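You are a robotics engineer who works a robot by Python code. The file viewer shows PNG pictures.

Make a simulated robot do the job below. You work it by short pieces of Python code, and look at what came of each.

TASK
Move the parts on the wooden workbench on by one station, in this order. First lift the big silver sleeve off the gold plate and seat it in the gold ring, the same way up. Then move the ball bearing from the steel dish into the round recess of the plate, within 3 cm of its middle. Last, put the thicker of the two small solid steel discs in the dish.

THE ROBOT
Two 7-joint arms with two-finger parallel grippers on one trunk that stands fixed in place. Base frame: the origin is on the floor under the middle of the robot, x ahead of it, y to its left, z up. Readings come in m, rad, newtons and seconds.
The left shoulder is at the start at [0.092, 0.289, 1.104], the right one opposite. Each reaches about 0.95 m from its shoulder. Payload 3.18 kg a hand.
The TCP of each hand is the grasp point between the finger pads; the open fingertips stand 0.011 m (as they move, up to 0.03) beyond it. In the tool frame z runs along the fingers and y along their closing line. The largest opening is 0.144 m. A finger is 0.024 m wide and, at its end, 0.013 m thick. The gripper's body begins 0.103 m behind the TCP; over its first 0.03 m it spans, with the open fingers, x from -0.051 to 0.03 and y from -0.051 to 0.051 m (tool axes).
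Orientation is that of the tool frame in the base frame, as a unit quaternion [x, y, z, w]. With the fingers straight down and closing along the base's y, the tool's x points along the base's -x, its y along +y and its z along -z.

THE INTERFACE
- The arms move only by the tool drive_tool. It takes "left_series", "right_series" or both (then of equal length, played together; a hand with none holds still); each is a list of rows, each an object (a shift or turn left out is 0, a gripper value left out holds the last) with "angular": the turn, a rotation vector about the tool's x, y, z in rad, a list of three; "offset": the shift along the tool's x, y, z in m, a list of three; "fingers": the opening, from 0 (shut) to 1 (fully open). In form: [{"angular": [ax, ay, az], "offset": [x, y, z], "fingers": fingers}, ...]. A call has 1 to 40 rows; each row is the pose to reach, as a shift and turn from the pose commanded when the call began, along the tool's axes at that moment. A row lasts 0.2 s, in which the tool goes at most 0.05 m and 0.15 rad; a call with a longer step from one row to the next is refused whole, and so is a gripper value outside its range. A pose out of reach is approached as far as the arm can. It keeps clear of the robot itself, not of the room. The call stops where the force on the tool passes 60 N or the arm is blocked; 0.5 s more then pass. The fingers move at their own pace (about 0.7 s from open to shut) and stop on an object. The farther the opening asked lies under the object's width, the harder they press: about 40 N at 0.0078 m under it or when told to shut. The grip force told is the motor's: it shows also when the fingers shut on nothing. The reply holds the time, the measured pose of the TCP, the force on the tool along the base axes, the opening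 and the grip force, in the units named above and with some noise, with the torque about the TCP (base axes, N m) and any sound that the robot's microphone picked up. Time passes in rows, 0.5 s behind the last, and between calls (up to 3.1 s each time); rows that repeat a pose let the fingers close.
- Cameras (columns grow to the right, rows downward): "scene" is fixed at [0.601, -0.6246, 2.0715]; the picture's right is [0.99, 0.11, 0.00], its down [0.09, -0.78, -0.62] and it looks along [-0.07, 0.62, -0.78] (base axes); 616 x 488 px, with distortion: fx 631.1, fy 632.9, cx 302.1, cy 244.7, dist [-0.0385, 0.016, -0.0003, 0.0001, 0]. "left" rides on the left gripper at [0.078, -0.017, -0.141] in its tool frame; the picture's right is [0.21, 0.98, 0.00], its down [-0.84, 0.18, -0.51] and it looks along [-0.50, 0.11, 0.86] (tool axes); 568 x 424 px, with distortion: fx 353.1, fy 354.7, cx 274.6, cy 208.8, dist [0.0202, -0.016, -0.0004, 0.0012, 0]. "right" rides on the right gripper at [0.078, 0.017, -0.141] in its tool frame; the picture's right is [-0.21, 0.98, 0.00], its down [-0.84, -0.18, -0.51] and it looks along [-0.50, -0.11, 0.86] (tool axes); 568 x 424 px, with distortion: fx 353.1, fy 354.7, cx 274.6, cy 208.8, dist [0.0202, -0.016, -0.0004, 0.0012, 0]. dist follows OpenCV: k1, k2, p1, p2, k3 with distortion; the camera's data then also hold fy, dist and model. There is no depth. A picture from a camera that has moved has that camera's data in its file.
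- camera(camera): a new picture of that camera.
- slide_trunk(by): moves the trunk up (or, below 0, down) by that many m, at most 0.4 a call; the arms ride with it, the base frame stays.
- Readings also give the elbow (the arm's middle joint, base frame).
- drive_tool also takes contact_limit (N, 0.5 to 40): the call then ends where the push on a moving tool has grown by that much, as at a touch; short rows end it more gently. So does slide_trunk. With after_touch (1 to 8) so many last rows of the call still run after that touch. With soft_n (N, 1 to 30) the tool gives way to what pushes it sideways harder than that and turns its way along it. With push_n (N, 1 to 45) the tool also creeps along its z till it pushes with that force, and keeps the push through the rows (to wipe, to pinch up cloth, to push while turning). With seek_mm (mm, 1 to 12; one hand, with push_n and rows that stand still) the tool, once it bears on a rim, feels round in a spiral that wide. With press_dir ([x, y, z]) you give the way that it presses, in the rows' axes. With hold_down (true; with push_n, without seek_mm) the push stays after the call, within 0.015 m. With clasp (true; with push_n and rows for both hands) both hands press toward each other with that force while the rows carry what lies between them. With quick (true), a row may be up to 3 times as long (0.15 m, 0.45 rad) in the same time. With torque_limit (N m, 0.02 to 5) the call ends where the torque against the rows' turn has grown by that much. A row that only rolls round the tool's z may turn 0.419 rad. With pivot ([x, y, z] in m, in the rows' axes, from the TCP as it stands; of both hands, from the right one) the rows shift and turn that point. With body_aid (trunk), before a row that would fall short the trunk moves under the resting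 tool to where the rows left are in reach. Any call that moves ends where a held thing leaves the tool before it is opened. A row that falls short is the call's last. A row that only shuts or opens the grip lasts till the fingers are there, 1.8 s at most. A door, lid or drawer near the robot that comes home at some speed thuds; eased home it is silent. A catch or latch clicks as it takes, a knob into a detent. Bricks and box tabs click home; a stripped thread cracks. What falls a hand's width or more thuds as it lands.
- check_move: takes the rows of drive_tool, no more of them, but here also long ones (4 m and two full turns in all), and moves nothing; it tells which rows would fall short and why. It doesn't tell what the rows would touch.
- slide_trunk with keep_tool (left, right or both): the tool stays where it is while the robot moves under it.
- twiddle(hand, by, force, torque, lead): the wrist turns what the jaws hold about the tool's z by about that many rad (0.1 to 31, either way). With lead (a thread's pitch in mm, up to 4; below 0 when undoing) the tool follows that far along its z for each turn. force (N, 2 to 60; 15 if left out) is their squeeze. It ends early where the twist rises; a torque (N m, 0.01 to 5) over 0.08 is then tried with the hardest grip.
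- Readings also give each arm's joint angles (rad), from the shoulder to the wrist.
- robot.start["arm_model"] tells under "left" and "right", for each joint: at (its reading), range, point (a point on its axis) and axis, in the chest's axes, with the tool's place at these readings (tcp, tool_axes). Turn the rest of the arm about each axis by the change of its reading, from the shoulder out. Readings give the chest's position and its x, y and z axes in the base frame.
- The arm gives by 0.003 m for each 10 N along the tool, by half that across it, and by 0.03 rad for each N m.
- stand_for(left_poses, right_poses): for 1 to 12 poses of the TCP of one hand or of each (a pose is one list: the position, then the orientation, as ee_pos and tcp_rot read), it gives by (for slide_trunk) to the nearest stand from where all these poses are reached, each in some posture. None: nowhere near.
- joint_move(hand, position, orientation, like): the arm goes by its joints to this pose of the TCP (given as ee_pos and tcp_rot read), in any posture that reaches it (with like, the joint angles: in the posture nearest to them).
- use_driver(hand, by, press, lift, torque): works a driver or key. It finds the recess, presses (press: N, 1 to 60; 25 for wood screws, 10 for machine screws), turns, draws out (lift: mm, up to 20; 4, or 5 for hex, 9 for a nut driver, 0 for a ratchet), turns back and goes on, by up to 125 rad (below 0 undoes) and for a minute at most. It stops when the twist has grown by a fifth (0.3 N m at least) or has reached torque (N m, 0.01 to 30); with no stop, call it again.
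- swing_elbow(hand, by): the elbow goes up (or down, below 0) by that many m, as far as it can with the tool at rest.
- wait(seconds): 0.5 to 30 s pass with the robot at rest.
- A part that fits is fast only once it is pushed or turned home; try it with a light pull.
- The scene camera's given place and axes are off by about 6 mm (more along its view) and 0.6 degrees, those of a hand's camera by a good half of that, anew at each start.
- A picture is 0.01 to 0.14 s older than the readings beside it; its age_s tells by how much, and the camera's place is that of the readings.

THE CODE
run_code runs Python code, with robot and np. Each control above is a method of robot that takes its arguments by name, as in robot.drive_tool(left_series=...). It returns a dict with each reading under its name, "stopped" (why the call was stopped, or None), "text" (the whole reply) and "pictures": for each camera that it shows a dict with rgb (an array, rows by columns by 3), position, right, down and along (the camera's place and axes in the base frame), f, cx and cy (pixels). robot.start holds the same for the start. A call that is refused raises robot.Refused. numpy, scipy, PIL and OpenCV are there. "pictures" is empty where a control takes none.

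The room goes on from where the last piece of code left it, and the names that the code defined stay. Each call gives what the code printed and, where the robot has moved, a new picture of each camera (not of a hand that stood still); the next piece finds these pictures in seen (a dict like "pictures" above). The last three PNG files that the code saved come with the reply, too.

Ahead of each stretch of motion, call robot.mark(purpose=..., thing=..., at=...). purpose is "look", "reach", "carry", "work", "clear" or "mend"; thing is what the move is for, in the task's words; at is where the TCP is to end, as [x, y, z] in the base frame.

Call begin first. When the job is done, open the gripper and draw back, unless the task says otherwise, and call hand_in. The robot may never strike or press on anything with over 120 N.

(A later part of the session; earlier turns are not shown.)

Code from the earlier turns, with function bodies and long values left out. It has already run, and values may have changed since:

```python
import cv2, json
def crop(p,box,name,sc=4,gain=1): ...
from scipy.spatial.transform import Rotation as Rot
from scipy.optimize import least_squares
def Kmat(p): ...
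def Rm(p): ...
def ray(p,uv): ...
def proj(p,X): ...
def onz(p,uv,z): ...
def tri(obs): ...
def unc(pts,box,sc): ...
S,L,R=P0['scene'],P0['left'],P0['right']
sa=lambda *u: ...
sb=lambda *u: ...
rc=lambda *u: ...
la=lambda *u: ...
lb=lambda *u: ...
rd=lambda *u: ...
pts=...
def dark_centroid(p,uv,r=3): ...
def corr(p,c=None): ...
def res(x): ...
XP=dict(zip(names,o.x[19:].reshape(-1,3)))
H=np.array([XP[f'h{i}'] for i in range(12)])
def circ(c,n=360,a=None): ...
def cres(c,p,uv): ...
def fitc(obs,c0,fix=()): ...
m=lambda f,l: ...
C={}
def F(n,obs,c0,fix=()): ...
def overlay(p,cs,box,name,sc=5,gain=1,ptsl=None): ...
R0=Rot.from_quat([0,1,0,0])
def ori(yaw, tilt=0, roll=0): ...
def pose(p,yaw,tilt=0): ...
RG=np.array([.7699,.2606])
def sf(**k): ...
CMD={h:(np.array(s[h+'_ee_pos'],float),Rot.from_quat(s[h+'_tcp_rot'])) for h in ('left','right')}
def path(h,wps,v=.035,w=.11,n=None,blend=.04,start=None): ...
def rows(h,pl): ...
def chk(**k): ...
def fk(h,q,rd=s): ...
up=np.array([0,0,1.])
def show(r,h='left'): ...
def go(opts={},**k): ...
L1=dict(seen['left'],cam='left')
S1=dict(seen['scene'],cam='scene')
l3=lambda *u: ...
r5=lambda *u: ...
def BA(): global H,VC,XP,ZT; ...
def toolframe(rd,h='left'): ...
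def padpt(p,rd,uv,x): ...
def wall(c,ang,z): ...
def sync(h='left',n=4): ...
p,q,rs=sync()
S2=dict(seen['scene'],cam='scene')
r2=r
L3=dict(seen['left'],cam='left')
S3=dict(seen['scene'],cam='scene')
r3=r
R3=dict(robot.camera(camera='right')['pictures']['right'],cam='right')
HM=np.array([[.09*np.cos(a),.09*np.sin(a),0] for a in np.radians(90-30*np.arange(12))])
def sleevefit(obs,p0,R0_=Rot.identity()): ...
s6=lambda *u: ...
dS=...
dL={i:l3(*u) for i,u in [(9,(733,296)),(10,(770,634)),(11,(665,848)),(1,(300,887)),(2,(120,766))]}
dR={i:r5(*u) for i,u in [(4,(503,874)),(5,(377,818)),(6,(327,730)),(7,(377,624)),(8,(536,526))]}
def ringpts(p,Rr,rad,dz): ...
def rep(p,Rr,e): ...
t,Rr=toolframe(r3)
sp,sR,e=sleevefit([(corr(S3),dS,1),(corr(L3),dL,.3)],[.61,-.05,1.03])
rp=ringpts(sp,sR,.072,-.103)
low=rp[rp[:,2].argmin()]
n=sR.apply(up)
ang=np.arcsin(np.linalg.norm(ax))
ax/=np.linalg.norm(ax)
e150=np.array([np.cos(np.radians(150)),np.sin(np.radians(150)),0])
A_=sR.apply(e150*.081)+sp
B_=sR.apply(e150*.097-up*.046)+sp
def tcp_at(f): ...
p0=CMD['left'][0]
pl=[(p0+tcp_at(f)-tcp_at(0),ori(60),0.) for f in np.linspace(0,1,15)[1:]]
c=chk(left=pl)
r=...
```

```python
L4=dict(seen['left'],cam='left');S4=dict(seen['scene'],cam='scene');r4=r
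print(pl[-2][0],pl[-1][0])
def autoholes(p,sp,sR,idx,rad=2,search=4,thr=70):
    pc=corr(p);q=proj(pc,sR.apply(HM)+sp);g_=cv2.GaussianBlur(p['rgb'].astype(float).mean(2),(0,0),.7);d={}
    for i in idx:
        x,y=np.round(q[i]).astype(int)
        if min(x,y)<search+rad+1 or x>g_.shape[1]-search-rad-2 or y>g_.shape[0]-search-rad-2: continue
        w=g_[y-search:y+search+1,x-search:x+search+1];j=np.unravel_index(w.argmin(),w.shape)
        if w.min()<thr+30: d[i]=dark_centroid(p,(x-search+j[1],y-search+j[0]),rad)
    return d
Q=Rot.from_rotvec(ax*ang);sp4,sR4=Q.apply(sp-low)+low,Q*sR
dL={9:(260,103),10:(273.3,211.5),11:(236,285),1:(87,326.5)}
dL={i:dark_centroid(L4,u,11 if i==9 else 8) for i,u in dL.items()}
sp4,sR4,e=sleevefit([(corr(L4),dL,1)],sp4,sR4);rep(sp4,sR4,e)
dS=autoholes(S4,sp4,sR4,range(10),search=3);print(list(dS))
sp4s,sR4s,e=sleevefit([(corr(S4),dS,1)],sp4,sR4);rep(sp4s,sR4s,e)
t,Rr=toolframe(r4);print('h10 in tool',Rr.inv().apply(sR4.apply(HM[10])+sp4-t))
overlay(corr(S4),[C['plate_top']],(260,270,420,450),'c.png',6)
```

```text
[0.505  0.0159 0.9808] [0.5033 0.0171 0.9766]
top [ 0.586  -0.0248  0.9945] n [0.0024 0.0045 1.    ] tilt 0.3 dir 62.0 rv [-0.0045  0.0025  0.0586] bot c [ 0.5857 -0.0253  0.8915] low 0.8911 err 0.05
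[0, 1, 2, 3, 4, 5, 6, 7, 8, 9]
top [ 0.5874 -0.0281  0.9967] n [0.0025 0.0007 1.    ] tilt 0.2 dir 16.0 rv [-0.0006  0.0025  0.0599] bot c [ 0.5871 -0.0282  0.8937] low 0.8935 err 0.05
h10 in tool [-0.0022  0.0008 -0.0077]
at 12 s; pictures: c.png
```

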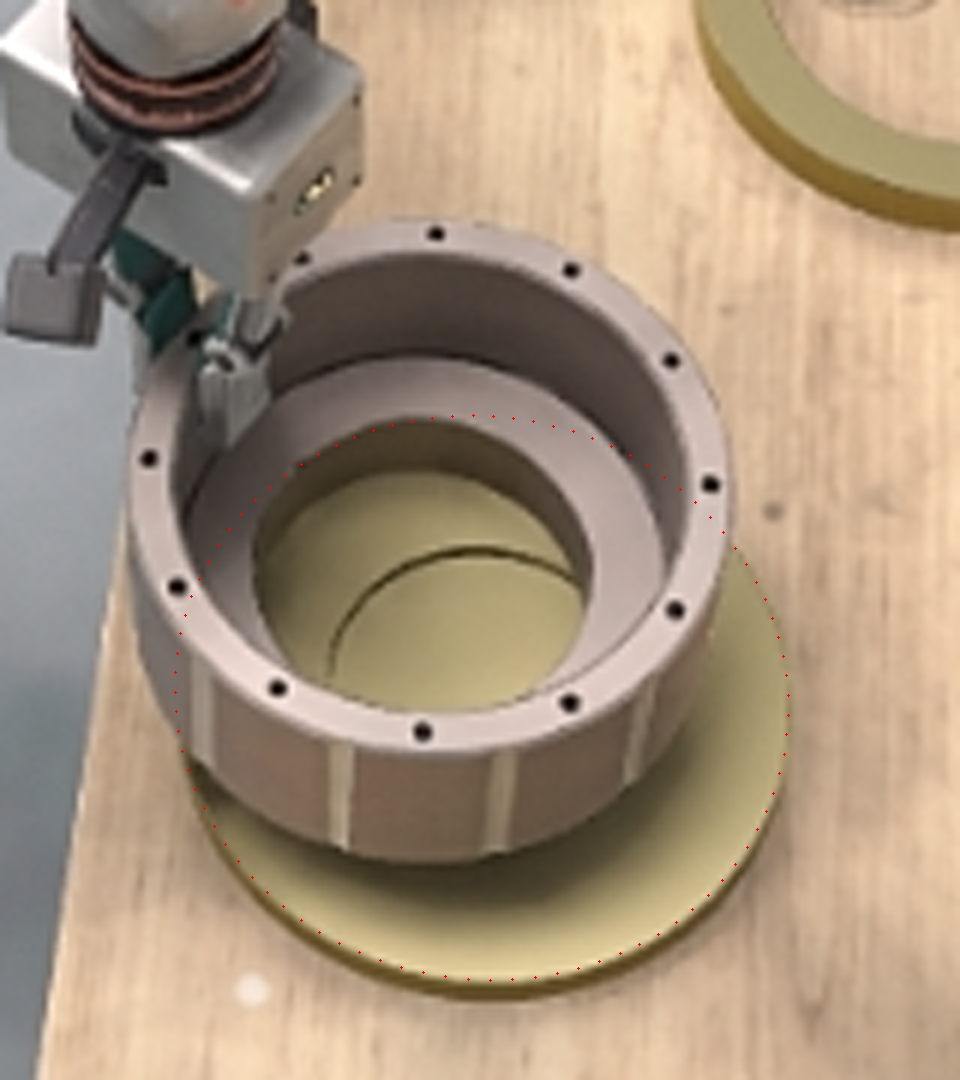

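```python
CMD['left']=(np.array(r4['left_ee_pos']),ori(60))
CMD['right']=(np.array(r4['right_ee_pos']),Rot.from_quat(r4['right_tcp_rot']))
c4=np.array([.5865,-.0258,.9946])
def rgrip(c,phi,tilt,flip=False):
    o=ori(phi-270,tilt)
    p=wall(c,phi,c[2]-.013)-o.apply([0,0,.006])
    return p,(o*Rot.from_euler('z',180,degrees=True) if flip else o)
def moved(ps,c0,c1,dy):
    Q=Rot.from_euler('z',dy,degrees=True);return Q.apply(ps[0]-c0)+c1,Q*ps[1]
lst=lambda ps:[float(v) for v in list(ps[0])+list(ps[1].as_quat())]
cR=np.r_[RG,.981]
for phi,tilt,dy in [(303,50,-15),(303,45,-20),(303,45,-30),(333,50,-40),(333,50,-45),(333,45,-50),(303,40,-35)]:
    gr=rgrip(c4,phi,tilt)
    st=[(c4,0),(c4+up*.04,0),(cR+up*.05,dy),(cR,dy),(cR+up*.08,dy)]
    a=sf(right_poses=[lst(moved(gr,c4,c,d)) for c,d in st]);b=sf(left_poses=[lst(moved(CMD['left'],c4,c,d)) for c,d in st])
    pr=path('right',[(gr[0]+up*.08,gr[1],.4),(gr[0],None,None)],v=.04,w=.13)
    pl=[(*CMD['left'],0)]*len(pr);n0=len(pr)
    for c,d in [(c4+up*.04,0),((c4+cR)/2+up*.045,dy/2)]+st[2:]:
        pr.append((*moved(gr,c4,c,d),0));pl.append((*moved(CMD['left'],c4,c,d),0))
    print(phi,tilt,dy,a,b,n0,chk(left=pl,right=pr))
```

```text
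303 50 -15 by: None by: -0.1 13 every row is in reach
303 45 -20 by: None by: -0.1 13 right hand would fall short: row 16, 17, 18 (row 16: the arm would meet the robot's body; short by 0.01 m and 0.017 rad; no clear posture reaches the last pose from here; with body_aid the robot looks for a place from which the rows are in reach)
303 45 -30 by: None by: -0.1 13 right hand would fall short: row 16, 17, 18 (row 16: the arm would meet the robot's body; short by 0.03 m and 0.052 rad; no clear posture reaches the last pose from here; it does with the tool turned by [0.367, 0.017, 0.367] rad about the base axes; with body_aid the robot looks for a place from which the rows are in reach)
333 50 -40 by: None by: -0.1 15 left hand would fall short: row 18, 19, 20 (row 18: joint 7 at its end (1 is at the shoulder); short by 0.021 m and 0.035 rad; another posture of the arm reaches the last pose; with body_aid the robot looks for a place from which the rows are in reach)
right hand would fall short: row 8, 9, 10, 11, 12, 13, 14, 15, 16, 17, 18 (row 8: joint 7 at its end (1 is at the shoulder); short by 0.021 m and 0.087 rad; the last pose is in reach with the trunk moved by -0.1 m; with body_aid the robot looks for a place from which the rows are in reach)
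333 50 -45 by: None by: -0.1 15 left hand would fall short: row 18, 19, 20 (row 18: joint 7 at its end (1 is at the shoulder); short by 0.039 m and 0.07 rad; another posture of the arm reaches the last pose; with body_aid the robot looks for a place from which the rows are in reach)
right hand would fall short: row 8, 9, 10, 11, 12, 13, 14, 15, 16, 17, 18 (row 8: joint 7 at its end (1 is at the shoulder); short by 0.021 m and 0.087 rad; no clear posture reaches the last pose from here; it does with the tool turned by [0.157, 0.052, 0.192] rad about the base axes; with body_aid the robot looks for a place from which the rows are in reach)
333 45 -50 by: None by: -0.1 15 left hand would fall short: row 18, 19, 20 (row 18: joint 7 at its end (1 is at the shoulder); short by 0.058 m and 0.122 rad; another posture of the arm reaches the last pose; with body_aid the robot looks for a place from which the rows are in reach)
right hand would fall short: row 7, 8, 9, 10, 11, 12, 13, 14, 15, 16, 17, 18, 19, 20 (row 7: joint 7 at its end (1 is at the shoulder); short by 0.014 m and 0.052 rad; no clear posture reaches the last pose from here; with body_aid the robot looks for a place from which the rows are in reach)
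303 40 -35 by: None by: -0.1 13 left hand would fall short: row 18 (row 18: joint 7 at its end (1 is at the shoulder); short by 0.022 m and 0.0 rad; another posture of the arm reaches the last pose; with body_aid the robot looks for a place from which the rows are in reach)
right hand would fall short: row 16, 17, 18 (row 16: the arm would meet the robot's body; short by 0.039 m and 0.07 rad; no clear posture reaches the last pose from here; it does with the tool turned by [0.401, -0.017, 0.332] rad about the base axes; with body_aid the robot looks for a place from which the rows are in reach)
at 12 s; pictures: scene
```

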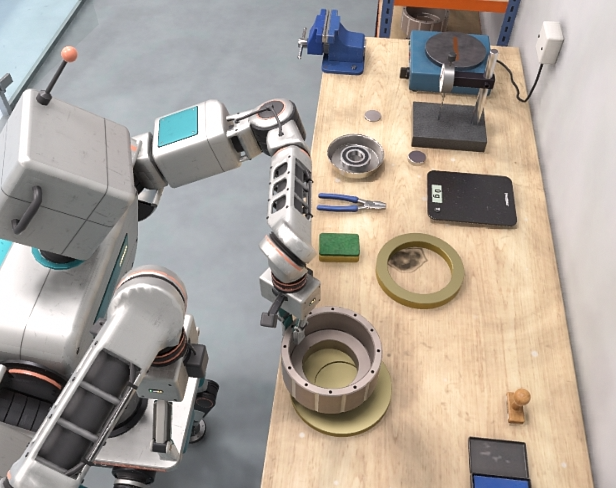

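```python
for phi,tilt,dy in [(303,50,-15),(303,50,-5),(303,50,0),(303,55,-15),(303,55,-5),(303,55,0),(310,50,-10),(310,55,-10),(303,45,0)]:
    gr=rgrip(c4,phi,tilt)
    pr=path('right',[(gr[0]+up*.08,gr[1],.4),(gr[0],None,None)],v=.04,w=.13)
    pl=[(*CMD['left'],0)]*len(pr);n0=len(pr)
    st=[(c4+(cR-c4)*f+up*(.04+.01*f),dy*f) for f in np.linspace(0,1,10)]+[(cR+up*.02,dy),(cR-up*.005,dy)]+[(cR+np.array([0,y,0]),dy) for y in (.01,.02,.03,.04,.05)]+[(cR+np.array([y,0,0]),dy) for y in (.01,.02,.03,.04,.05)]
    for c,d in st:
        pr.append((*moved(gr,c4,c,d),0));pl.append((*moved(CMD['left'],c4,c,d),0))
    print(phi,tilt,dy,'end row',n0+12,chk(left=pl,right=pr)[:330])
```

```text
303 50 -15 end row 25 right hand would fall short: row 28, 29, 30, 31, 33, 34, 35 (row 28: the arm would meet the robot's body; short by 0.011 m and 0.0 rad; no clear posture reaches the last pose from here; it does with the tool turned by [0.349, -0.279, 0.279] rad about the base axes; with body_aid the robot looks for a place from which the rows ar
303 50 -5 end row 25 right hand would fall short: row 27, 28, 29, 30, 31, 33, 34, 35 (row 27: the arm would meet the robot's body; short by 0.01 m and 0.0 rad; the last pose is in reach with the trunk moved by -0.15 m; with body_aid the robot looks for a place from which the rows are in reach)
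303 50 0 end row 25 right hand would fall short: row 28, 29, 30, 31, 33, 34, 35 (row 28: the arm would meet the robot's body; short by 0.011 m and 0.0 rad; no clear posture reaches the last pose from here; with body_aid the robot looks for a place from which the rows are in reach)
303 55 -15 end row 25 right hand would fall short: row 29, 30, 35 (row 29: the arm would meet the robot's body; short by 0.011 m and 0.0 rad; the last pose is in reach with the trunk moved by -0.15 m; with body_aid the robot looks for a place from which the rows are in reach)
303 55 -5 end row 25 right hand would fall short: row 30, 35 (row 30: the arm would meet the robot's body; short by 0.011 m and 0.0 rad; the last pose is in reach with the trunk moved by -0.1 m; with body_aid the robot looks for a place from which the rows are in reach)
303 55 0 end row 25 right hand would fall short: row 30, 35 (row 30: the arm would meet the robot's body; short by 0.011 m and 0.0 rad; the last pose is in reach with the trunk moved by -0.15 m; with body_aid the robot looks for a place from which the rows are in reach)
310 50 -10 end row 25 right hand would fall short: row 28, 29, 30, 31, 33, 34, 35 (row 28: the arm would meet the robot's body; short by 0.011 m and 0.0 rad; the last pose is in reach with the trunk moved by -0.15 m; with body_aid the robot looks for a place from which the rows are in reach)
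310 55 -10 end row 26 right hand would fall short: row 31, 36 (row 31: the arm would meet the robot's body; short by 0.011 m and 0.0 rad; the last pose is in reach with the trunk moved by -0.1 m; with body_aid the robot looks for a place from which the rows are in reach)
303 45 0 end row 25 right hand would fall short: row 23, 24, 25, 26, 27, 28, 29, 30, 31, 32, 33, 34, 35 (row 23: the arm would meet the robot's body; short by 0.017 m and 0.0 rad; no clear posture reaches the last pose from here; with body_aid the robot looks for a place from which the rows are in reach)
at 12 s; pictures: scene
```

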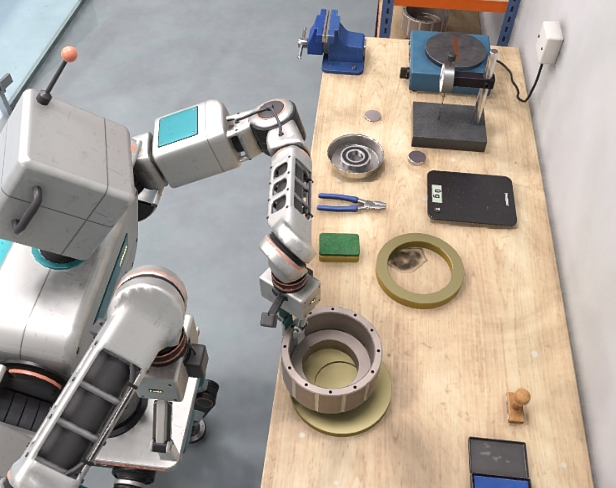

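```python
phi=303;oR=ori(phi-270,55)
er=np.array([np.cos(np.radians(phi)),np.sin(np.radians(phi)),0]);et=np.cross(up,er)
gR=c4+er*.0867-et*.0016-up*.011
CMD['right']=(np.array(r4['right_ee_pos']),R0)
pr=path('right',[([.52,-.215,1.13],ori(16,33),.6),(gR+up*.06,oR,.36)],v=.035,w=.11,blend=.03)
pr=path('right',[([.52,-.215,1.13],ori(16,33),.6),(gR+up*.075,oR,.36),(gR,None,None)],v=.028,w=.1,blend=.025)
pl=[(*CMD['left'],0)]*len(pr)
st=[(cR-c4)*f+up*(.04+.01*f) for f in np.linspace(0,1,8)]+[cR-c4]
c=chk(left=pl+[(CMD['left'][0]+d,ori(60),0) for d in st],right=pr+[(gR+d,oR,0) for d in st]);print(len(pr),c,gR)
if 'every row' in c:
    robot.mark(purpose='reach',thing='big silver sleeve',at=list(map(float,gR)))
    r=go(right=pr);show(r);print(r['right_joint angles'],r['right_elbow'])
```

```text
18 every row is in reach [ 0.6324 -0.0994  0.9836]
t 16.8 stop None pos [0.6315, -0.1014, 0.9836] rot err [-0.0017  0.0014  0.0016] F [0.2, 0.2, 0.5] T [0.01, -0.03, 0.03] w 0.0532 gf 0.0
   right joints allow a turn about the tool's z of: [5.934, -1.745]
   chest position: [0.0731, 0.0, 1.1079]
t 16.8 stop None pos [0.5057, 0.0129, 0.9874] rot err [-0.0148 -0.0224  0.0028] F [-0.2, 0.2, -14.8] T [0.42, 0.66, 0.06] w 0.0152 gf 40.1
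   right joints allow a turn about the tool's z of: [5.934, -1.745]
   chest position: [0.0731, 0.0, 1.1079]
[1.943, 0.824, -1.691, 2.192, -2.581, 1.061, -2.325] [0.3592, -0.5359, 1.1459]
at 17 s; pictures: scene, right
```

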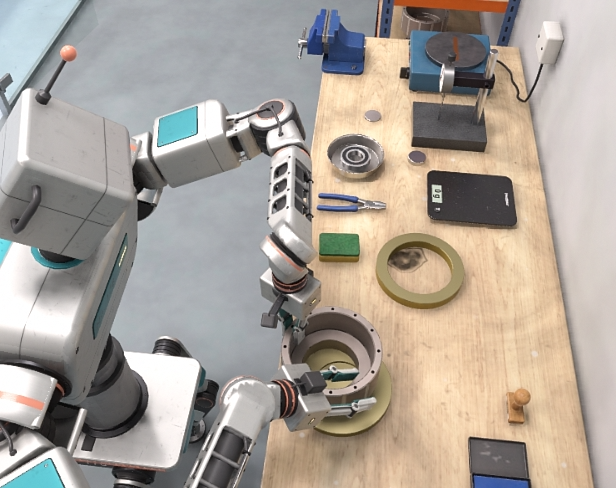

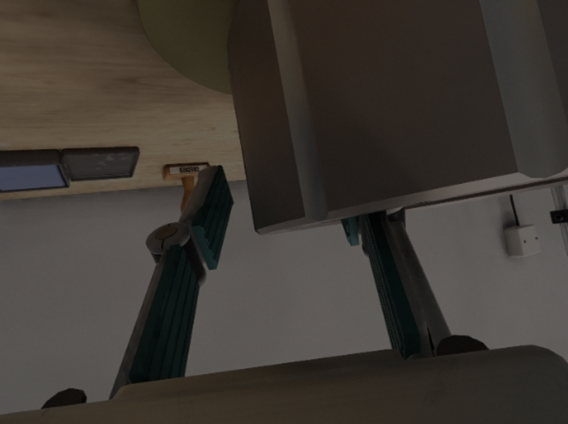

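```python
R5=dict(seen['right'],cam='right')
overlay(corr(R5),[np.r_[c4,.097],np.r_[c4-up*.083,.097],C['plate_top']],(100,0,568,300),'a.png',2.5,2.5)
d=gR-np.array(r['right_ee_pos'])
r=go(right=[(gR+d,oR,.3),(gR+d,oR,0.),(gR+d,oR,0.)]);show(r)
r5_=r
```

```text
t 17.6 stop None pos [0.6331, -0.1008, 0.9833] rot err [-0.0029  0.0019  0.0084] F [-0.1, -4.1, -0.4] T [0.0, -0.05, 0.26] w 0.019 gf 40.1
   right joints allow a turn about the tool's z of: [5.934, -1.745]
   chest position: [0.0733, -0.0002, 1.1078]
t 17.6 stop None pos [0.5057, 0.0133, 0.9873] rot err [-0.0131 -0.0214  0.    ] F [0.5, 3.5, -15.7] T [0.3, 0.76, 0.0] w 0.0152 gf 39.7
   right joints allow a turn about the tool's z of: [5.934, -1.745]
   chest position: [0.0733, -0.0002, 1.1078]
at 18 s; pictures: scene, right, a.png
```

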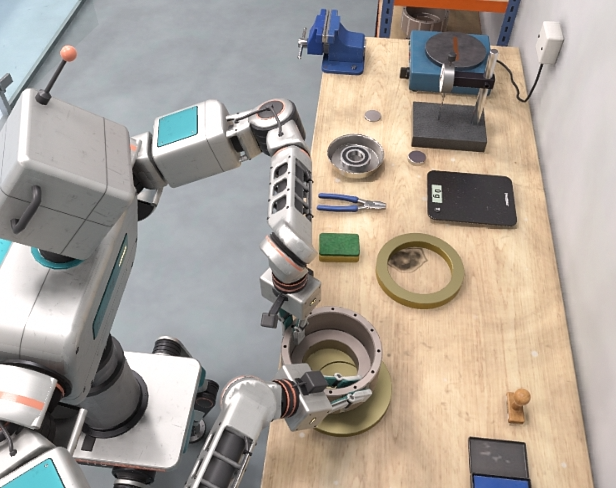

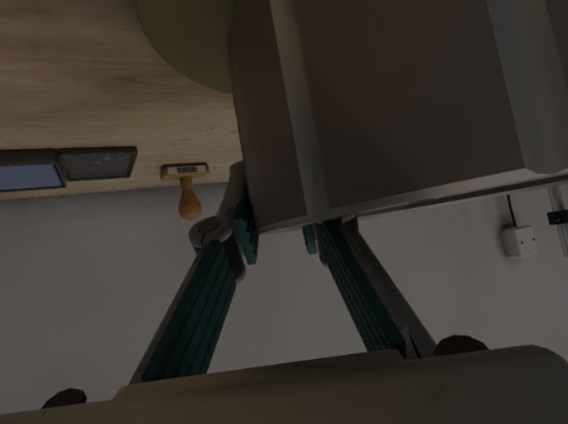

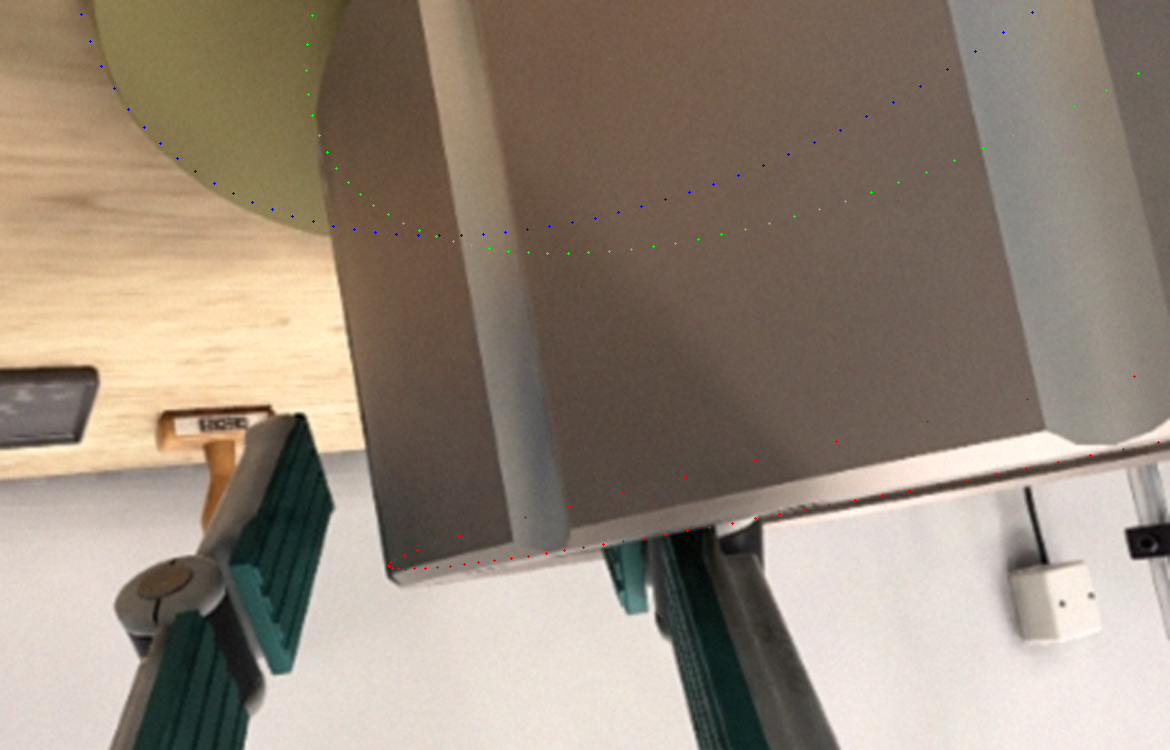

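```python
def both(ds,opts={},rots=None,cen=None):
    k={}
    for h in ('left','right'):
        p,q=CMD[h]
        if rots is None: k[h]=[(p+d,q,0.) for d in ds]
        else: k[h]=[(Q.apply(p-cen)+cen+d,Q*q,0.) for d,Q in zip(ds,rots)]
    c=chk(**k);print(c)
    if 'every row' in c: return go(opts,**k)
robot.mark(purpose='carry',thing='big silver sleeve',at=list(map(float,CMD['left'][0]+cR-c4)))
r=both([up*z for z in (.002,.006,.012,.02,.029,.037,.043,.045)])
```

```text
every row is in reach
t 19.6 stop None pos [0.5055, 0.0136, 1.0294] rot err [-0.0146 -0.0107  0.0045] F [0.1, 3.1, -18.9] T [0.25, 1.04, 0.11] w 0.0152 gf 39.9
   left joints allow a turn about the tool's z of: [1.571, -4.887]
   right joints allow a turn about the tool's z of: [6.109, -1.571]
   chest position: [0.0744, 0.0008, 1.1098]
t 19.6 stop None pos [0.6328, -0.1, 1.026] rot err [-0.0081  0.0162  0.0104] F [-0.2, -4.3, -8.9] T [-0.12, 0.11, 0.44] w 0.019 gf 40.0
   left joints allow a turn about the tool's z of: [1.571, -4.887]
   right joints allow a turn about the tool's z of: [6.109, -1.571]
   chest position: [0.0744, 0.0008, 1.1098]
at 20 s; pictures: scene, right, left
```

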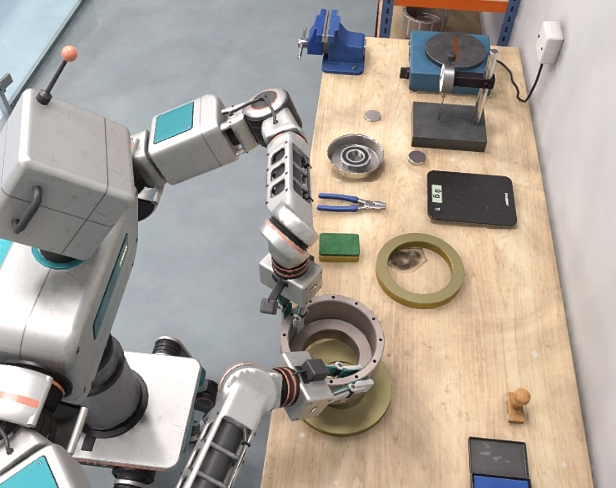

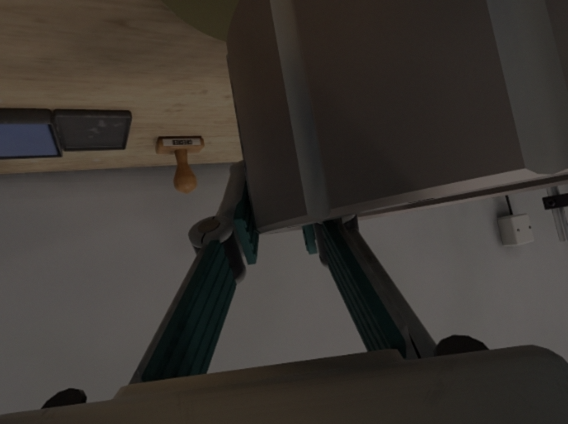

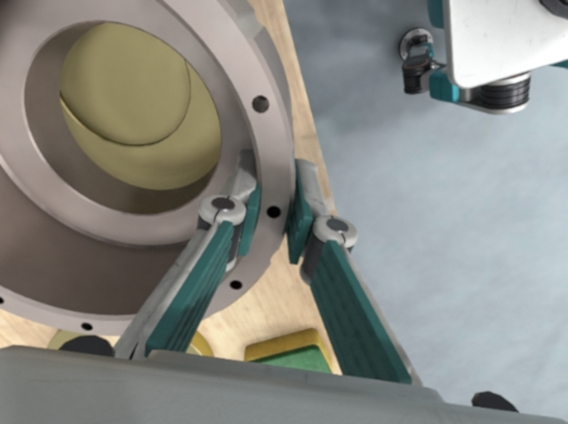

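```python
def edgepts(p,c,angs,rng=2.5,minstr=6):
    a=np.radians(angs);q=proj(p,circ(c,a=a));t=proj(p,circ(c,a=a+1e-3))-q;t/=np.linalg.norm(t,axis=1,keepdims=True);nn=np.c_[t[:,1],-t[:,0]]
    im=cv2.GaussianBlur(p['rgb'].astype(np.float32),(0,0),.6);out=[];ss=np.arange(-rng-.5,rng+.51,.1)
    for qi,ni,ti in zip(q,nn,t):
        if not(4<qi[0]<im.shape[1]-5 and 4<qi[1]<im.shape[0]-5): continue
        v=0
        for k in(-1,0,1):
            xy=(qi+k*ti+ss[:,None]*ni).astype(np.float32);v=v+cv2.remap(im,xy[None,:,0],xy[None,:,1],cv2.INTER_CUBIC)[0]/3
        gq=np.linalg.norm(v[10:]-v[:-10],axis=1);j=gq.argmax()
        if 0<j<len(gq)-1 and gq[j]>minstr: out.append(qi+ss[5+j]*ni)
    return np.array(out)
Sc,Lc,Rc,L1c=corr(S),VC[id(L)],VC[id(R)],VC[id(L1)]
for n_,aS,aL,aR,aL1 in [('ring_o',np.r_[10:170:4],np.r_[-70:-40:4,50:80:4],np.r_[-50:10:4],None),('ring_i',np.r_[190:350:4],np.r_[110:250:4],np.r_[250:290:4],np.r_[170:235:3])]:
    c=C[n_].copy()
    for _ in range(2):
        ob=[(p,edgepts(p,c,a)) for p,a in [(Sc,aS),(Lc,aL),(Rc,aR),(L1c,aL1)] if a is not None]
        c,e=fitc(ob,c)
    C[n_]=c;print(n_,c,e)
RG=(C['ring_o'][:2]+C['ring_i'][:2])/2
def sleeve_now(rd,pics):
    Lx=dict(pics['left'],cam='left');Sx=dict(pics['scene'],cam='scene')
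    t,Rr=toolframe(rd);t4,R4=toolframe(r4)
    p=Rr.apply(R4.inv().apply(sp4-t4))+t;q=Rr*R4.inv()*sR4
    d={i:dark_centroid(Lx,u,11 if i==9 else 8) for i,u in dL.items()}
    a=sleevefit([(corr(Lx),d,1)],p,q);rep(*a)
    d=autoholes(Sx,a[0],a[1],[0,1,2,3,4,7,8,9],search=2,thr=50)
    qq=proj(corr(Sx),a[1].apply(HM)+a[0]);print({i:np.round(d[i]-qq[i],1) for i in d})
    return a,Lx,Sx,d
a,L6,S6,d=sleeve_now(r,seen);r6=r
D=np.r_[RG-(a[1].apply([0,0,-.103])+a[0])[:2],-.012]
k=np.arange(19)+.5;sp_=np.minimum(1,np.minimum(k,19-k)/5.);f=np.cumsum(sp_)/sp_.sum()
print(D)
r=both([np.r_[D[:2]*x,D[2]*x**4] for x in f])
```

```text
ring_o [0.7709 0.2599 0.8998 0.1008] 0.38
ring_i [0.7713 0.2595 0.899  0.0739] 0.38
top [ 0.5865 -0.0258  1.0398] n [0.0138 0.0117 0.9998] tilt 1.0 dir 40.0 rv [-0.0113  0.0142  0.0611] bot c [ 0.585  -0.027   0.9368] low 0.9355 err 0.06
{0: array([0.3, 0.9]), 1: array([0.2, 1.1]), 2: array([0.3, 1.2]), 3: array([0.3, 1.3]), 4: array([0.3, 1.5]), 7: array([-2. ,  1.7]), 9: array([0.3, 1.3])}
[ 0.186   0.2867 -0.012 ]
every row is in reach
t 23.8 stop None pos [0.6922, 0.3022, 1.0159] rot err [-0.0116 -0.0159 -0.0044] F [-2.7, 3.5, -18.0] T [0.22, 0.84, -0.12] w 0.0152 gf 40.1
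   left joints allow a turn about the tool's z of: [0.698, -5.585]
   right joints allow a turn about the tool's z of: [6.109, -0.175]
   chest position: [0.0746, 0.0011, 1.1085]
t 23.8 stop None pos [0.819, 0.1878, 1.0121] rot err [-0.0104  0.0118  0.0038] F [3.1, -3.4, -10.2] T [-0.2, 0.09, 0.21] w 0.019 gf 39.9
   left joints allow a turn about the tool's z of: [0.698, -5.585]
   right joints allow a turn about the tool's z of: [6.109, -0.175]
   chest position: [0.0746, 0.0011, 1.1085]
at 24 s; pictures: scene, right, left
```

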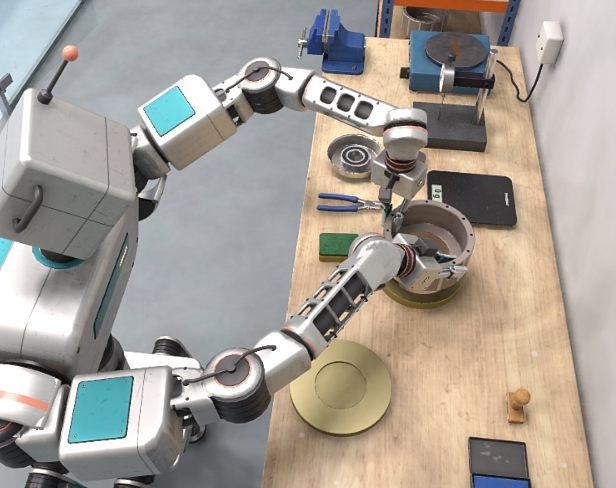

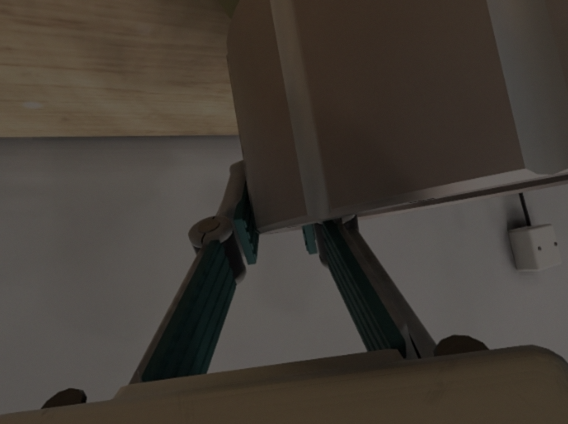

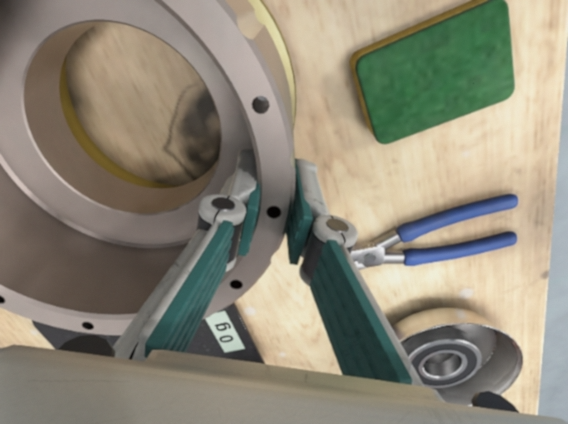

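```python
a,L7,S7,d=sleeve_now(r,seen);r7=r
ro=np.r_[RG,.899,.1005];rib=np.r_[RG,ZT,.0745];rob=np.r_[RG,ZT,.1005];ri=np.r_[RG,.899,.0745]
overlay(corr(L7),[ro,rib,rob,ri],(30,0,330,230),'a.png',4)
overlay(corr(S7),[ro,rib,rob,ri],(360,180,490,320),'b.png',8,ptsl=proj(corr(S7),a[1].apply(HM)+a[0]))
crop(L7,(330,180,568,424),'c.png',4)
print(proj(corr(L7),[XP['C'],XP['D'],XP['bear']]))
```

```text
top [0.7721 0.261  1.0243] n [0.01   0.0228 0.9997] tilt 1.4 dir 66.0 rv [-0.0225  0.0107  0.0565] bot c [0.771  0.2587 0.9213] low 0.9195 err 0.19
{0: array([0.6, 0.1]), 1: array([0.5, 0.1]), 2: array([0.6, 0.5]), 7: array([0. , 2.1]), 9: array([0.6, 0.4])}
[[465.7028 292.604 ]
 [544.4272 274.611 ]
 [441.1134 364.2035]]
at 24 s; pictures: a.png, b.png, c.png
```

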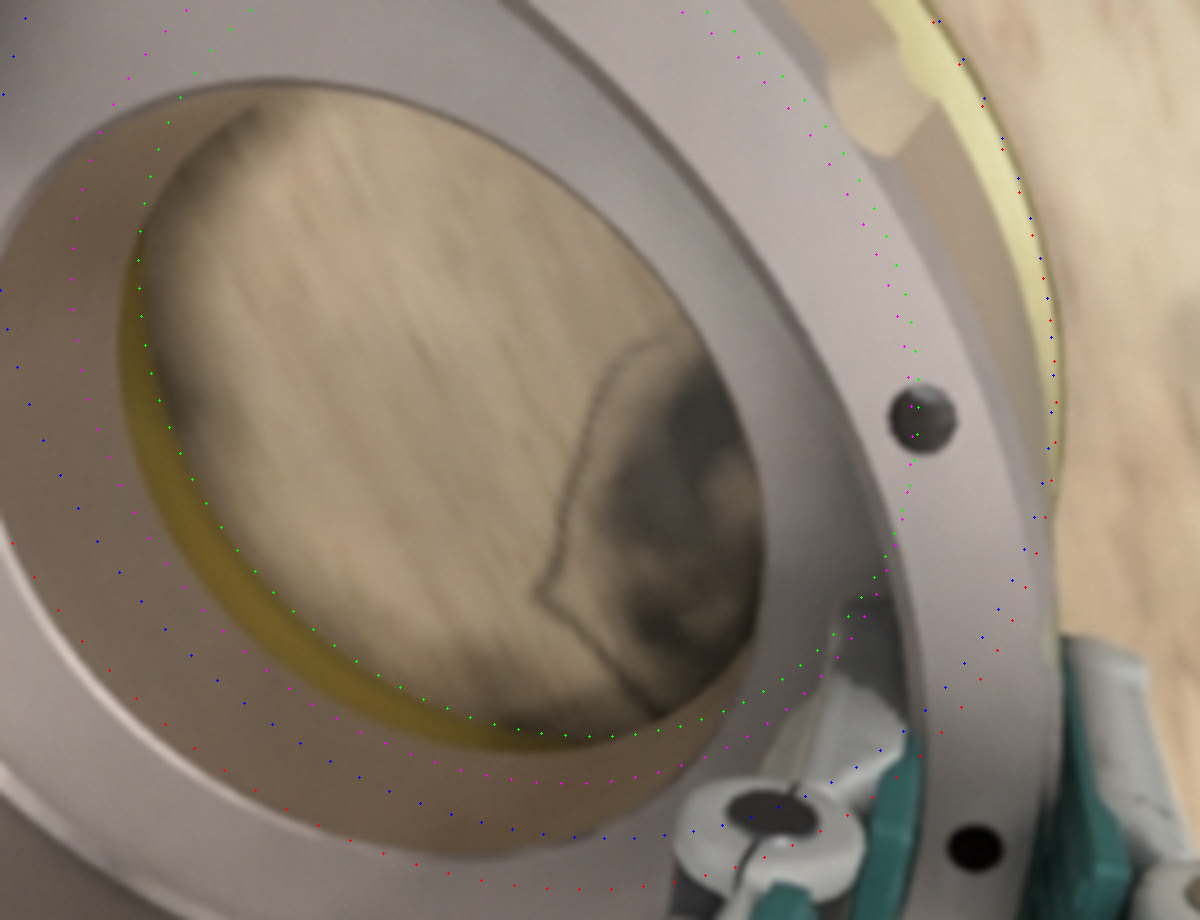

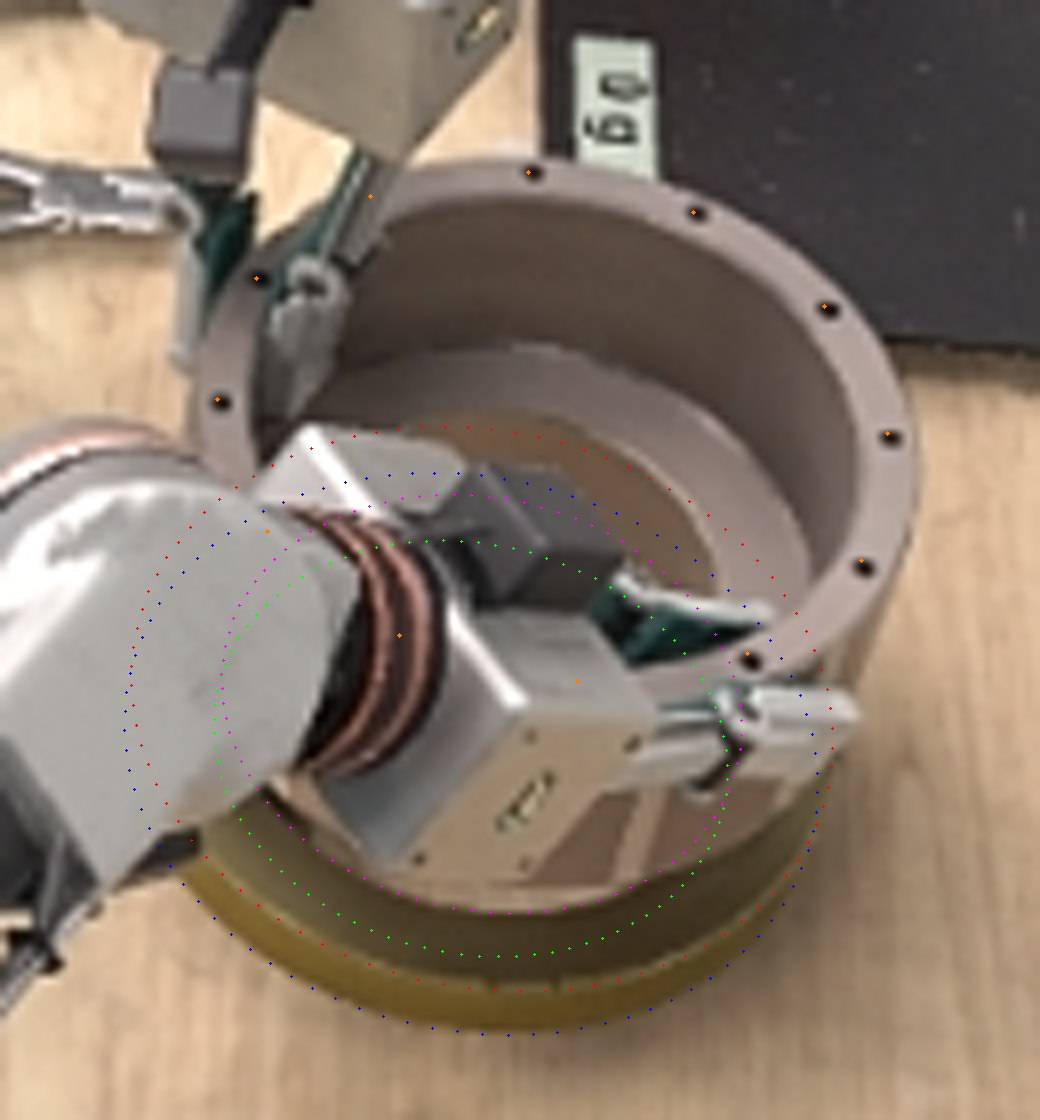

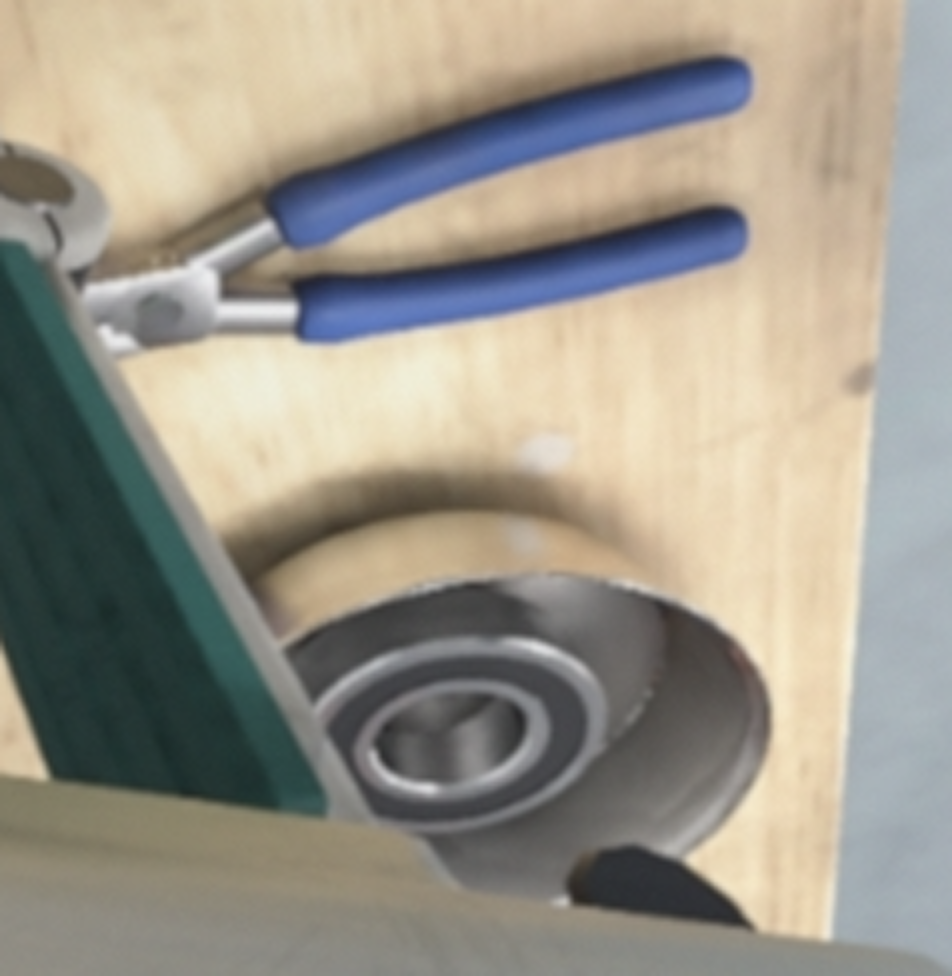

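```python
l4=lambda *u:unc(u,(30,0),4)
L7c=corr(L7)
inner=edgepts(L7c,rib,np.r_[-30:70:4],rng=2.8,minstr=3);outer=m(l4,[(965,60),(1008,140),(1040,230),(1060,320),(1066,400),(1060,480)])
o=least_squares(lambda x:np.r_[cres(np.r_[x[:2],ZT,x[2]],L7c,inner),cres(np.r_[x[:2],.899,x[2]+.026],L7c,outer)],np.r_[RG,.0745],loss='soft_l1',f_scale=.4,x_scale=.001);print('ring from left',o.x,len(inner))
s8=lambda *u:unc(u,(360,180),8)
dS={i:dark_centroid(S7,s8(*u),2) for i,u in [(0,(533,172)),(1,(697,213)),(2,(828,309)),(3,(890,438)),(4,(864,568)),(9,(221,402))]};dS[5]=s8(751,661)
b=sleevefit([(corr(S7),dS,1)],a[0],a[1]);rep(*b)
bc=a[1].apply([0,0,-.103])+a[0]
dxy=np.clip(o.x[:2]-bc[:2],[-.0022,0],[0,.002]);print(dxy)
n=a[1].apply(up);rv=np.cross(n,up)
zs=[.004,.009,.014,.018,.021,.024,.027,.031,.035,.039,.042,.045,.048,.05]
fs=[.3,.6,.9]+[1]*11
r=both([np.r_[dxy*f,-z] for z,f in zip(zs,fs)],dict(contact_limit=12),[Rot.from_rotvec(rv*f) for f in fs],bc)
a,L8,S8,d=sleeve_now(r,r['pictures'])
```

```text
ring from left [0.77   0.2607 0.0749] 22
top [0.7734 0.2603 1.0234] n [0.0194 0.0077 0.9998] tilt 1.2 dir 22.0 rv [-0.0071  0.0196  0.0579] bot c [0.7714 0.2595 0.9204] low 0.9189 err 0.04
[-0.001  0.002]
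every row is in reach
t 27.4 stop stopped in row 14 (right hand): the force on the tool changed by as much as was asked; the commanded pose now lies on the row's line, as far along as the tool got pos [0.6892, 0.3008, 0.9724] rot err [-0.0264 -0.0198  0.0041] F [-1.2, 4.2, -14.9] T [0.36, 1.2, -0.01] w 0.0152 gf 39.5
   left joints allow a turn about the tool's z of: [0.873, -5.411]
   right joints allow a turn about the tool's z of: [5.934, -0.349]
   chest position: [0.075, 0.0009, 1.108]
   stopped in row 14 (right hand): the force on the tool changed by as much as was asked; the commanded pose now lies on the row's line, as far along as the tool got
t 27.4 stop stopped in row 14 (right hand): the force on the tool changed by as much as was asked; the commanded pose now lies on the row's line, as far along as the tool got pos [0.8157, 0.1868, 0.9708] rot err [-0.0259  0.009   0.0103] F [1.8, -1.4, -1.2] T [-0.73, 0.2, 0.28] w 0.019 gf 39.6
   left joints allow a turn about the tool's z of: [0.873, -5.411]
   right joints allow a turn about the tool's z of: [5.934, -0.349]
   chest position: [0.075, 0.0009, 1.108]
   stopped in row 14 (right hand): the force on the tool changed by as much as was asked; the commanded pose now lies on the row's line, as far along as the tool got
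Traceback (most recent call last):
  File "code24", line 15, in <module>
    a,L8,S8,d=sleeve_now(r,r['pictures'])
              ~~~~~~~~~~^^^^^^^^^^^^^^^^^
  File "code22", line 22, in sleeve_now
    Lx=dict(pics['left'],cam='left');Sx=dict(pics['scene'],cam='scene')
            ~~~~^^^^^^^^
KeyError: 'left'
at 27 s; pictures: scene, right, left
```

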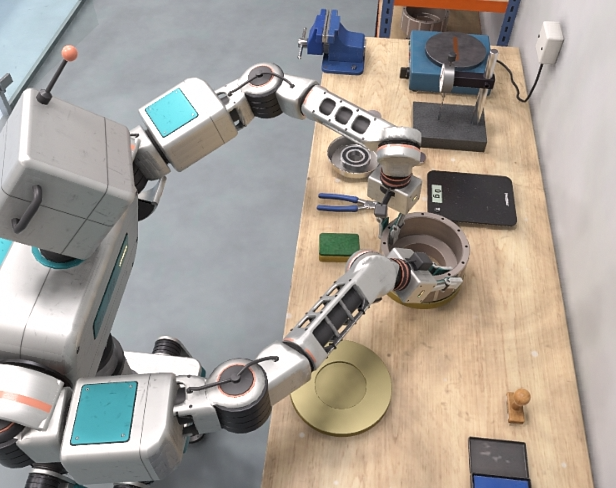

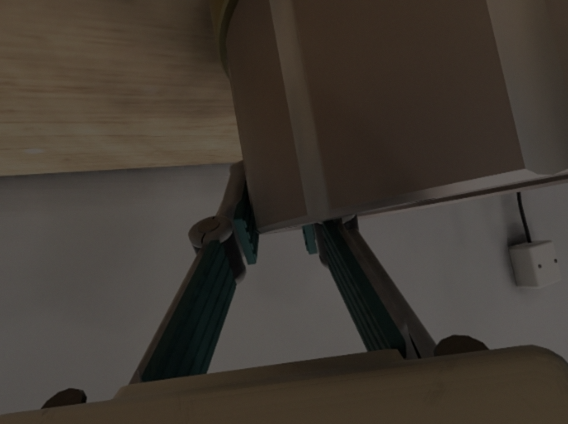

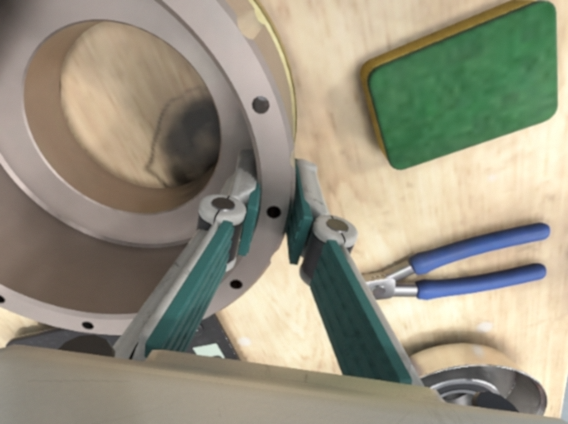

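```python
a,L8,S8,d=sleeve_now(r,seen);r8=r
l7=lambda *u:unc(u,(330,180),4)
pts['C'].append((L7,l7(546,453)));pts['D'].append((L7,l7(860,378)));pts['bear'].append((L7,l7(452,738)))
BA()
Sc,Lc,L7c=corr(S),VC[id(L)],VC[id(L7)]
F('bear',[(Sc,m(sb,[(283,460),(497,466),(390,537),(390,388)])),(Lc,m(lb,[(657,520),(900,490),(800,416),(750,601)])),(L7c,m(l7,[(480,638),(606,715),(430,832),(360,672),(560,785)]))],[.6,.6,.908,.04])
F('bear_i',[(Sc,m(sb,[(335,461),(443,466),(390,499),(388,427)])),(L7c,m(l7,[(465,692),(530,727),(435,784),(372,750)]))],[.6,.6,.908,.02])
F('dish',[(Sc,m(sb,[(190,435),(588,455),(380,308),(390,585)])),(Lc,m(lb,[(558,550),(1018,490),(830,362),(740,692)])),(L7c,m(l7,[(530,573),(772,715),(300,640),(690,610),(720,830)]))],[.6,.6,.92,.075])
F('discA',[(Sc,m(sb,[(757,463),(883,470),(820,425),(822,508)])),(Lc,m(lb,[(618,800),(743,793),(672,838),(688,757)]))],[.76,.63,.89,.02])
overlay(corr(S8),[C['plate_top']],(280,325,400,445),'a.png',8)
crop(S8,(360,190,490,320),'b.png',8)
ims=np.mean([x['rgb'].astype(float) for x in (S,S1,S2,S3,S4,S6)],0)
SA=dict(Sc,rgb=ims.astype(np.uint8))
crop(SA,(355,102,435,172),'c.png',14)
```

```text
top [0.7696 0.2626 0.9825] n [-0.0053  0.0117  0.9999] tilt 0.7 dir 114.0 rv [-0.0119 -0.0049  0.0596] bot c [0.7701 0.2614 0.8795] low 0.8786 err 0.15
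{0: array([0.4, 0.9]), 1: array([ 2.3, -1.9]), 2: array([0.4, 1.3]), 7: array([-1.6, -1.7]), 9: array([0.4, 1.1])}
8.55321201282918 76 {'scene': array([-0.0003,  0.0031,  0.0008,  0.0029,  0.0009, -0.0016]), 'left': array([ 0.0006,  0.0002,  0.0003,  0.0005, -0.0015,  0.0022]), 'right': array([ 0.0001,  0.001 , -0.0001,  0.0047,  0.001 , -0.0017])} ZT 0.8770686360417882 0.0021409629157023782
[ 0.6113 -0.0496  0.9946] 0.0900491676785305
bear [0.6011 0.6003 0.908  0.0399] 0.47
bear_i [0.601  0.5981 0.9093 0.02  ] 0.39
dish [0.6008 0.5989 0.9201 0.0739] 0.43
discA [0.7651 0.6335 0.8916 0.0235] 0.14
at 27 s; pictures: a.png, b.png, c.png
```

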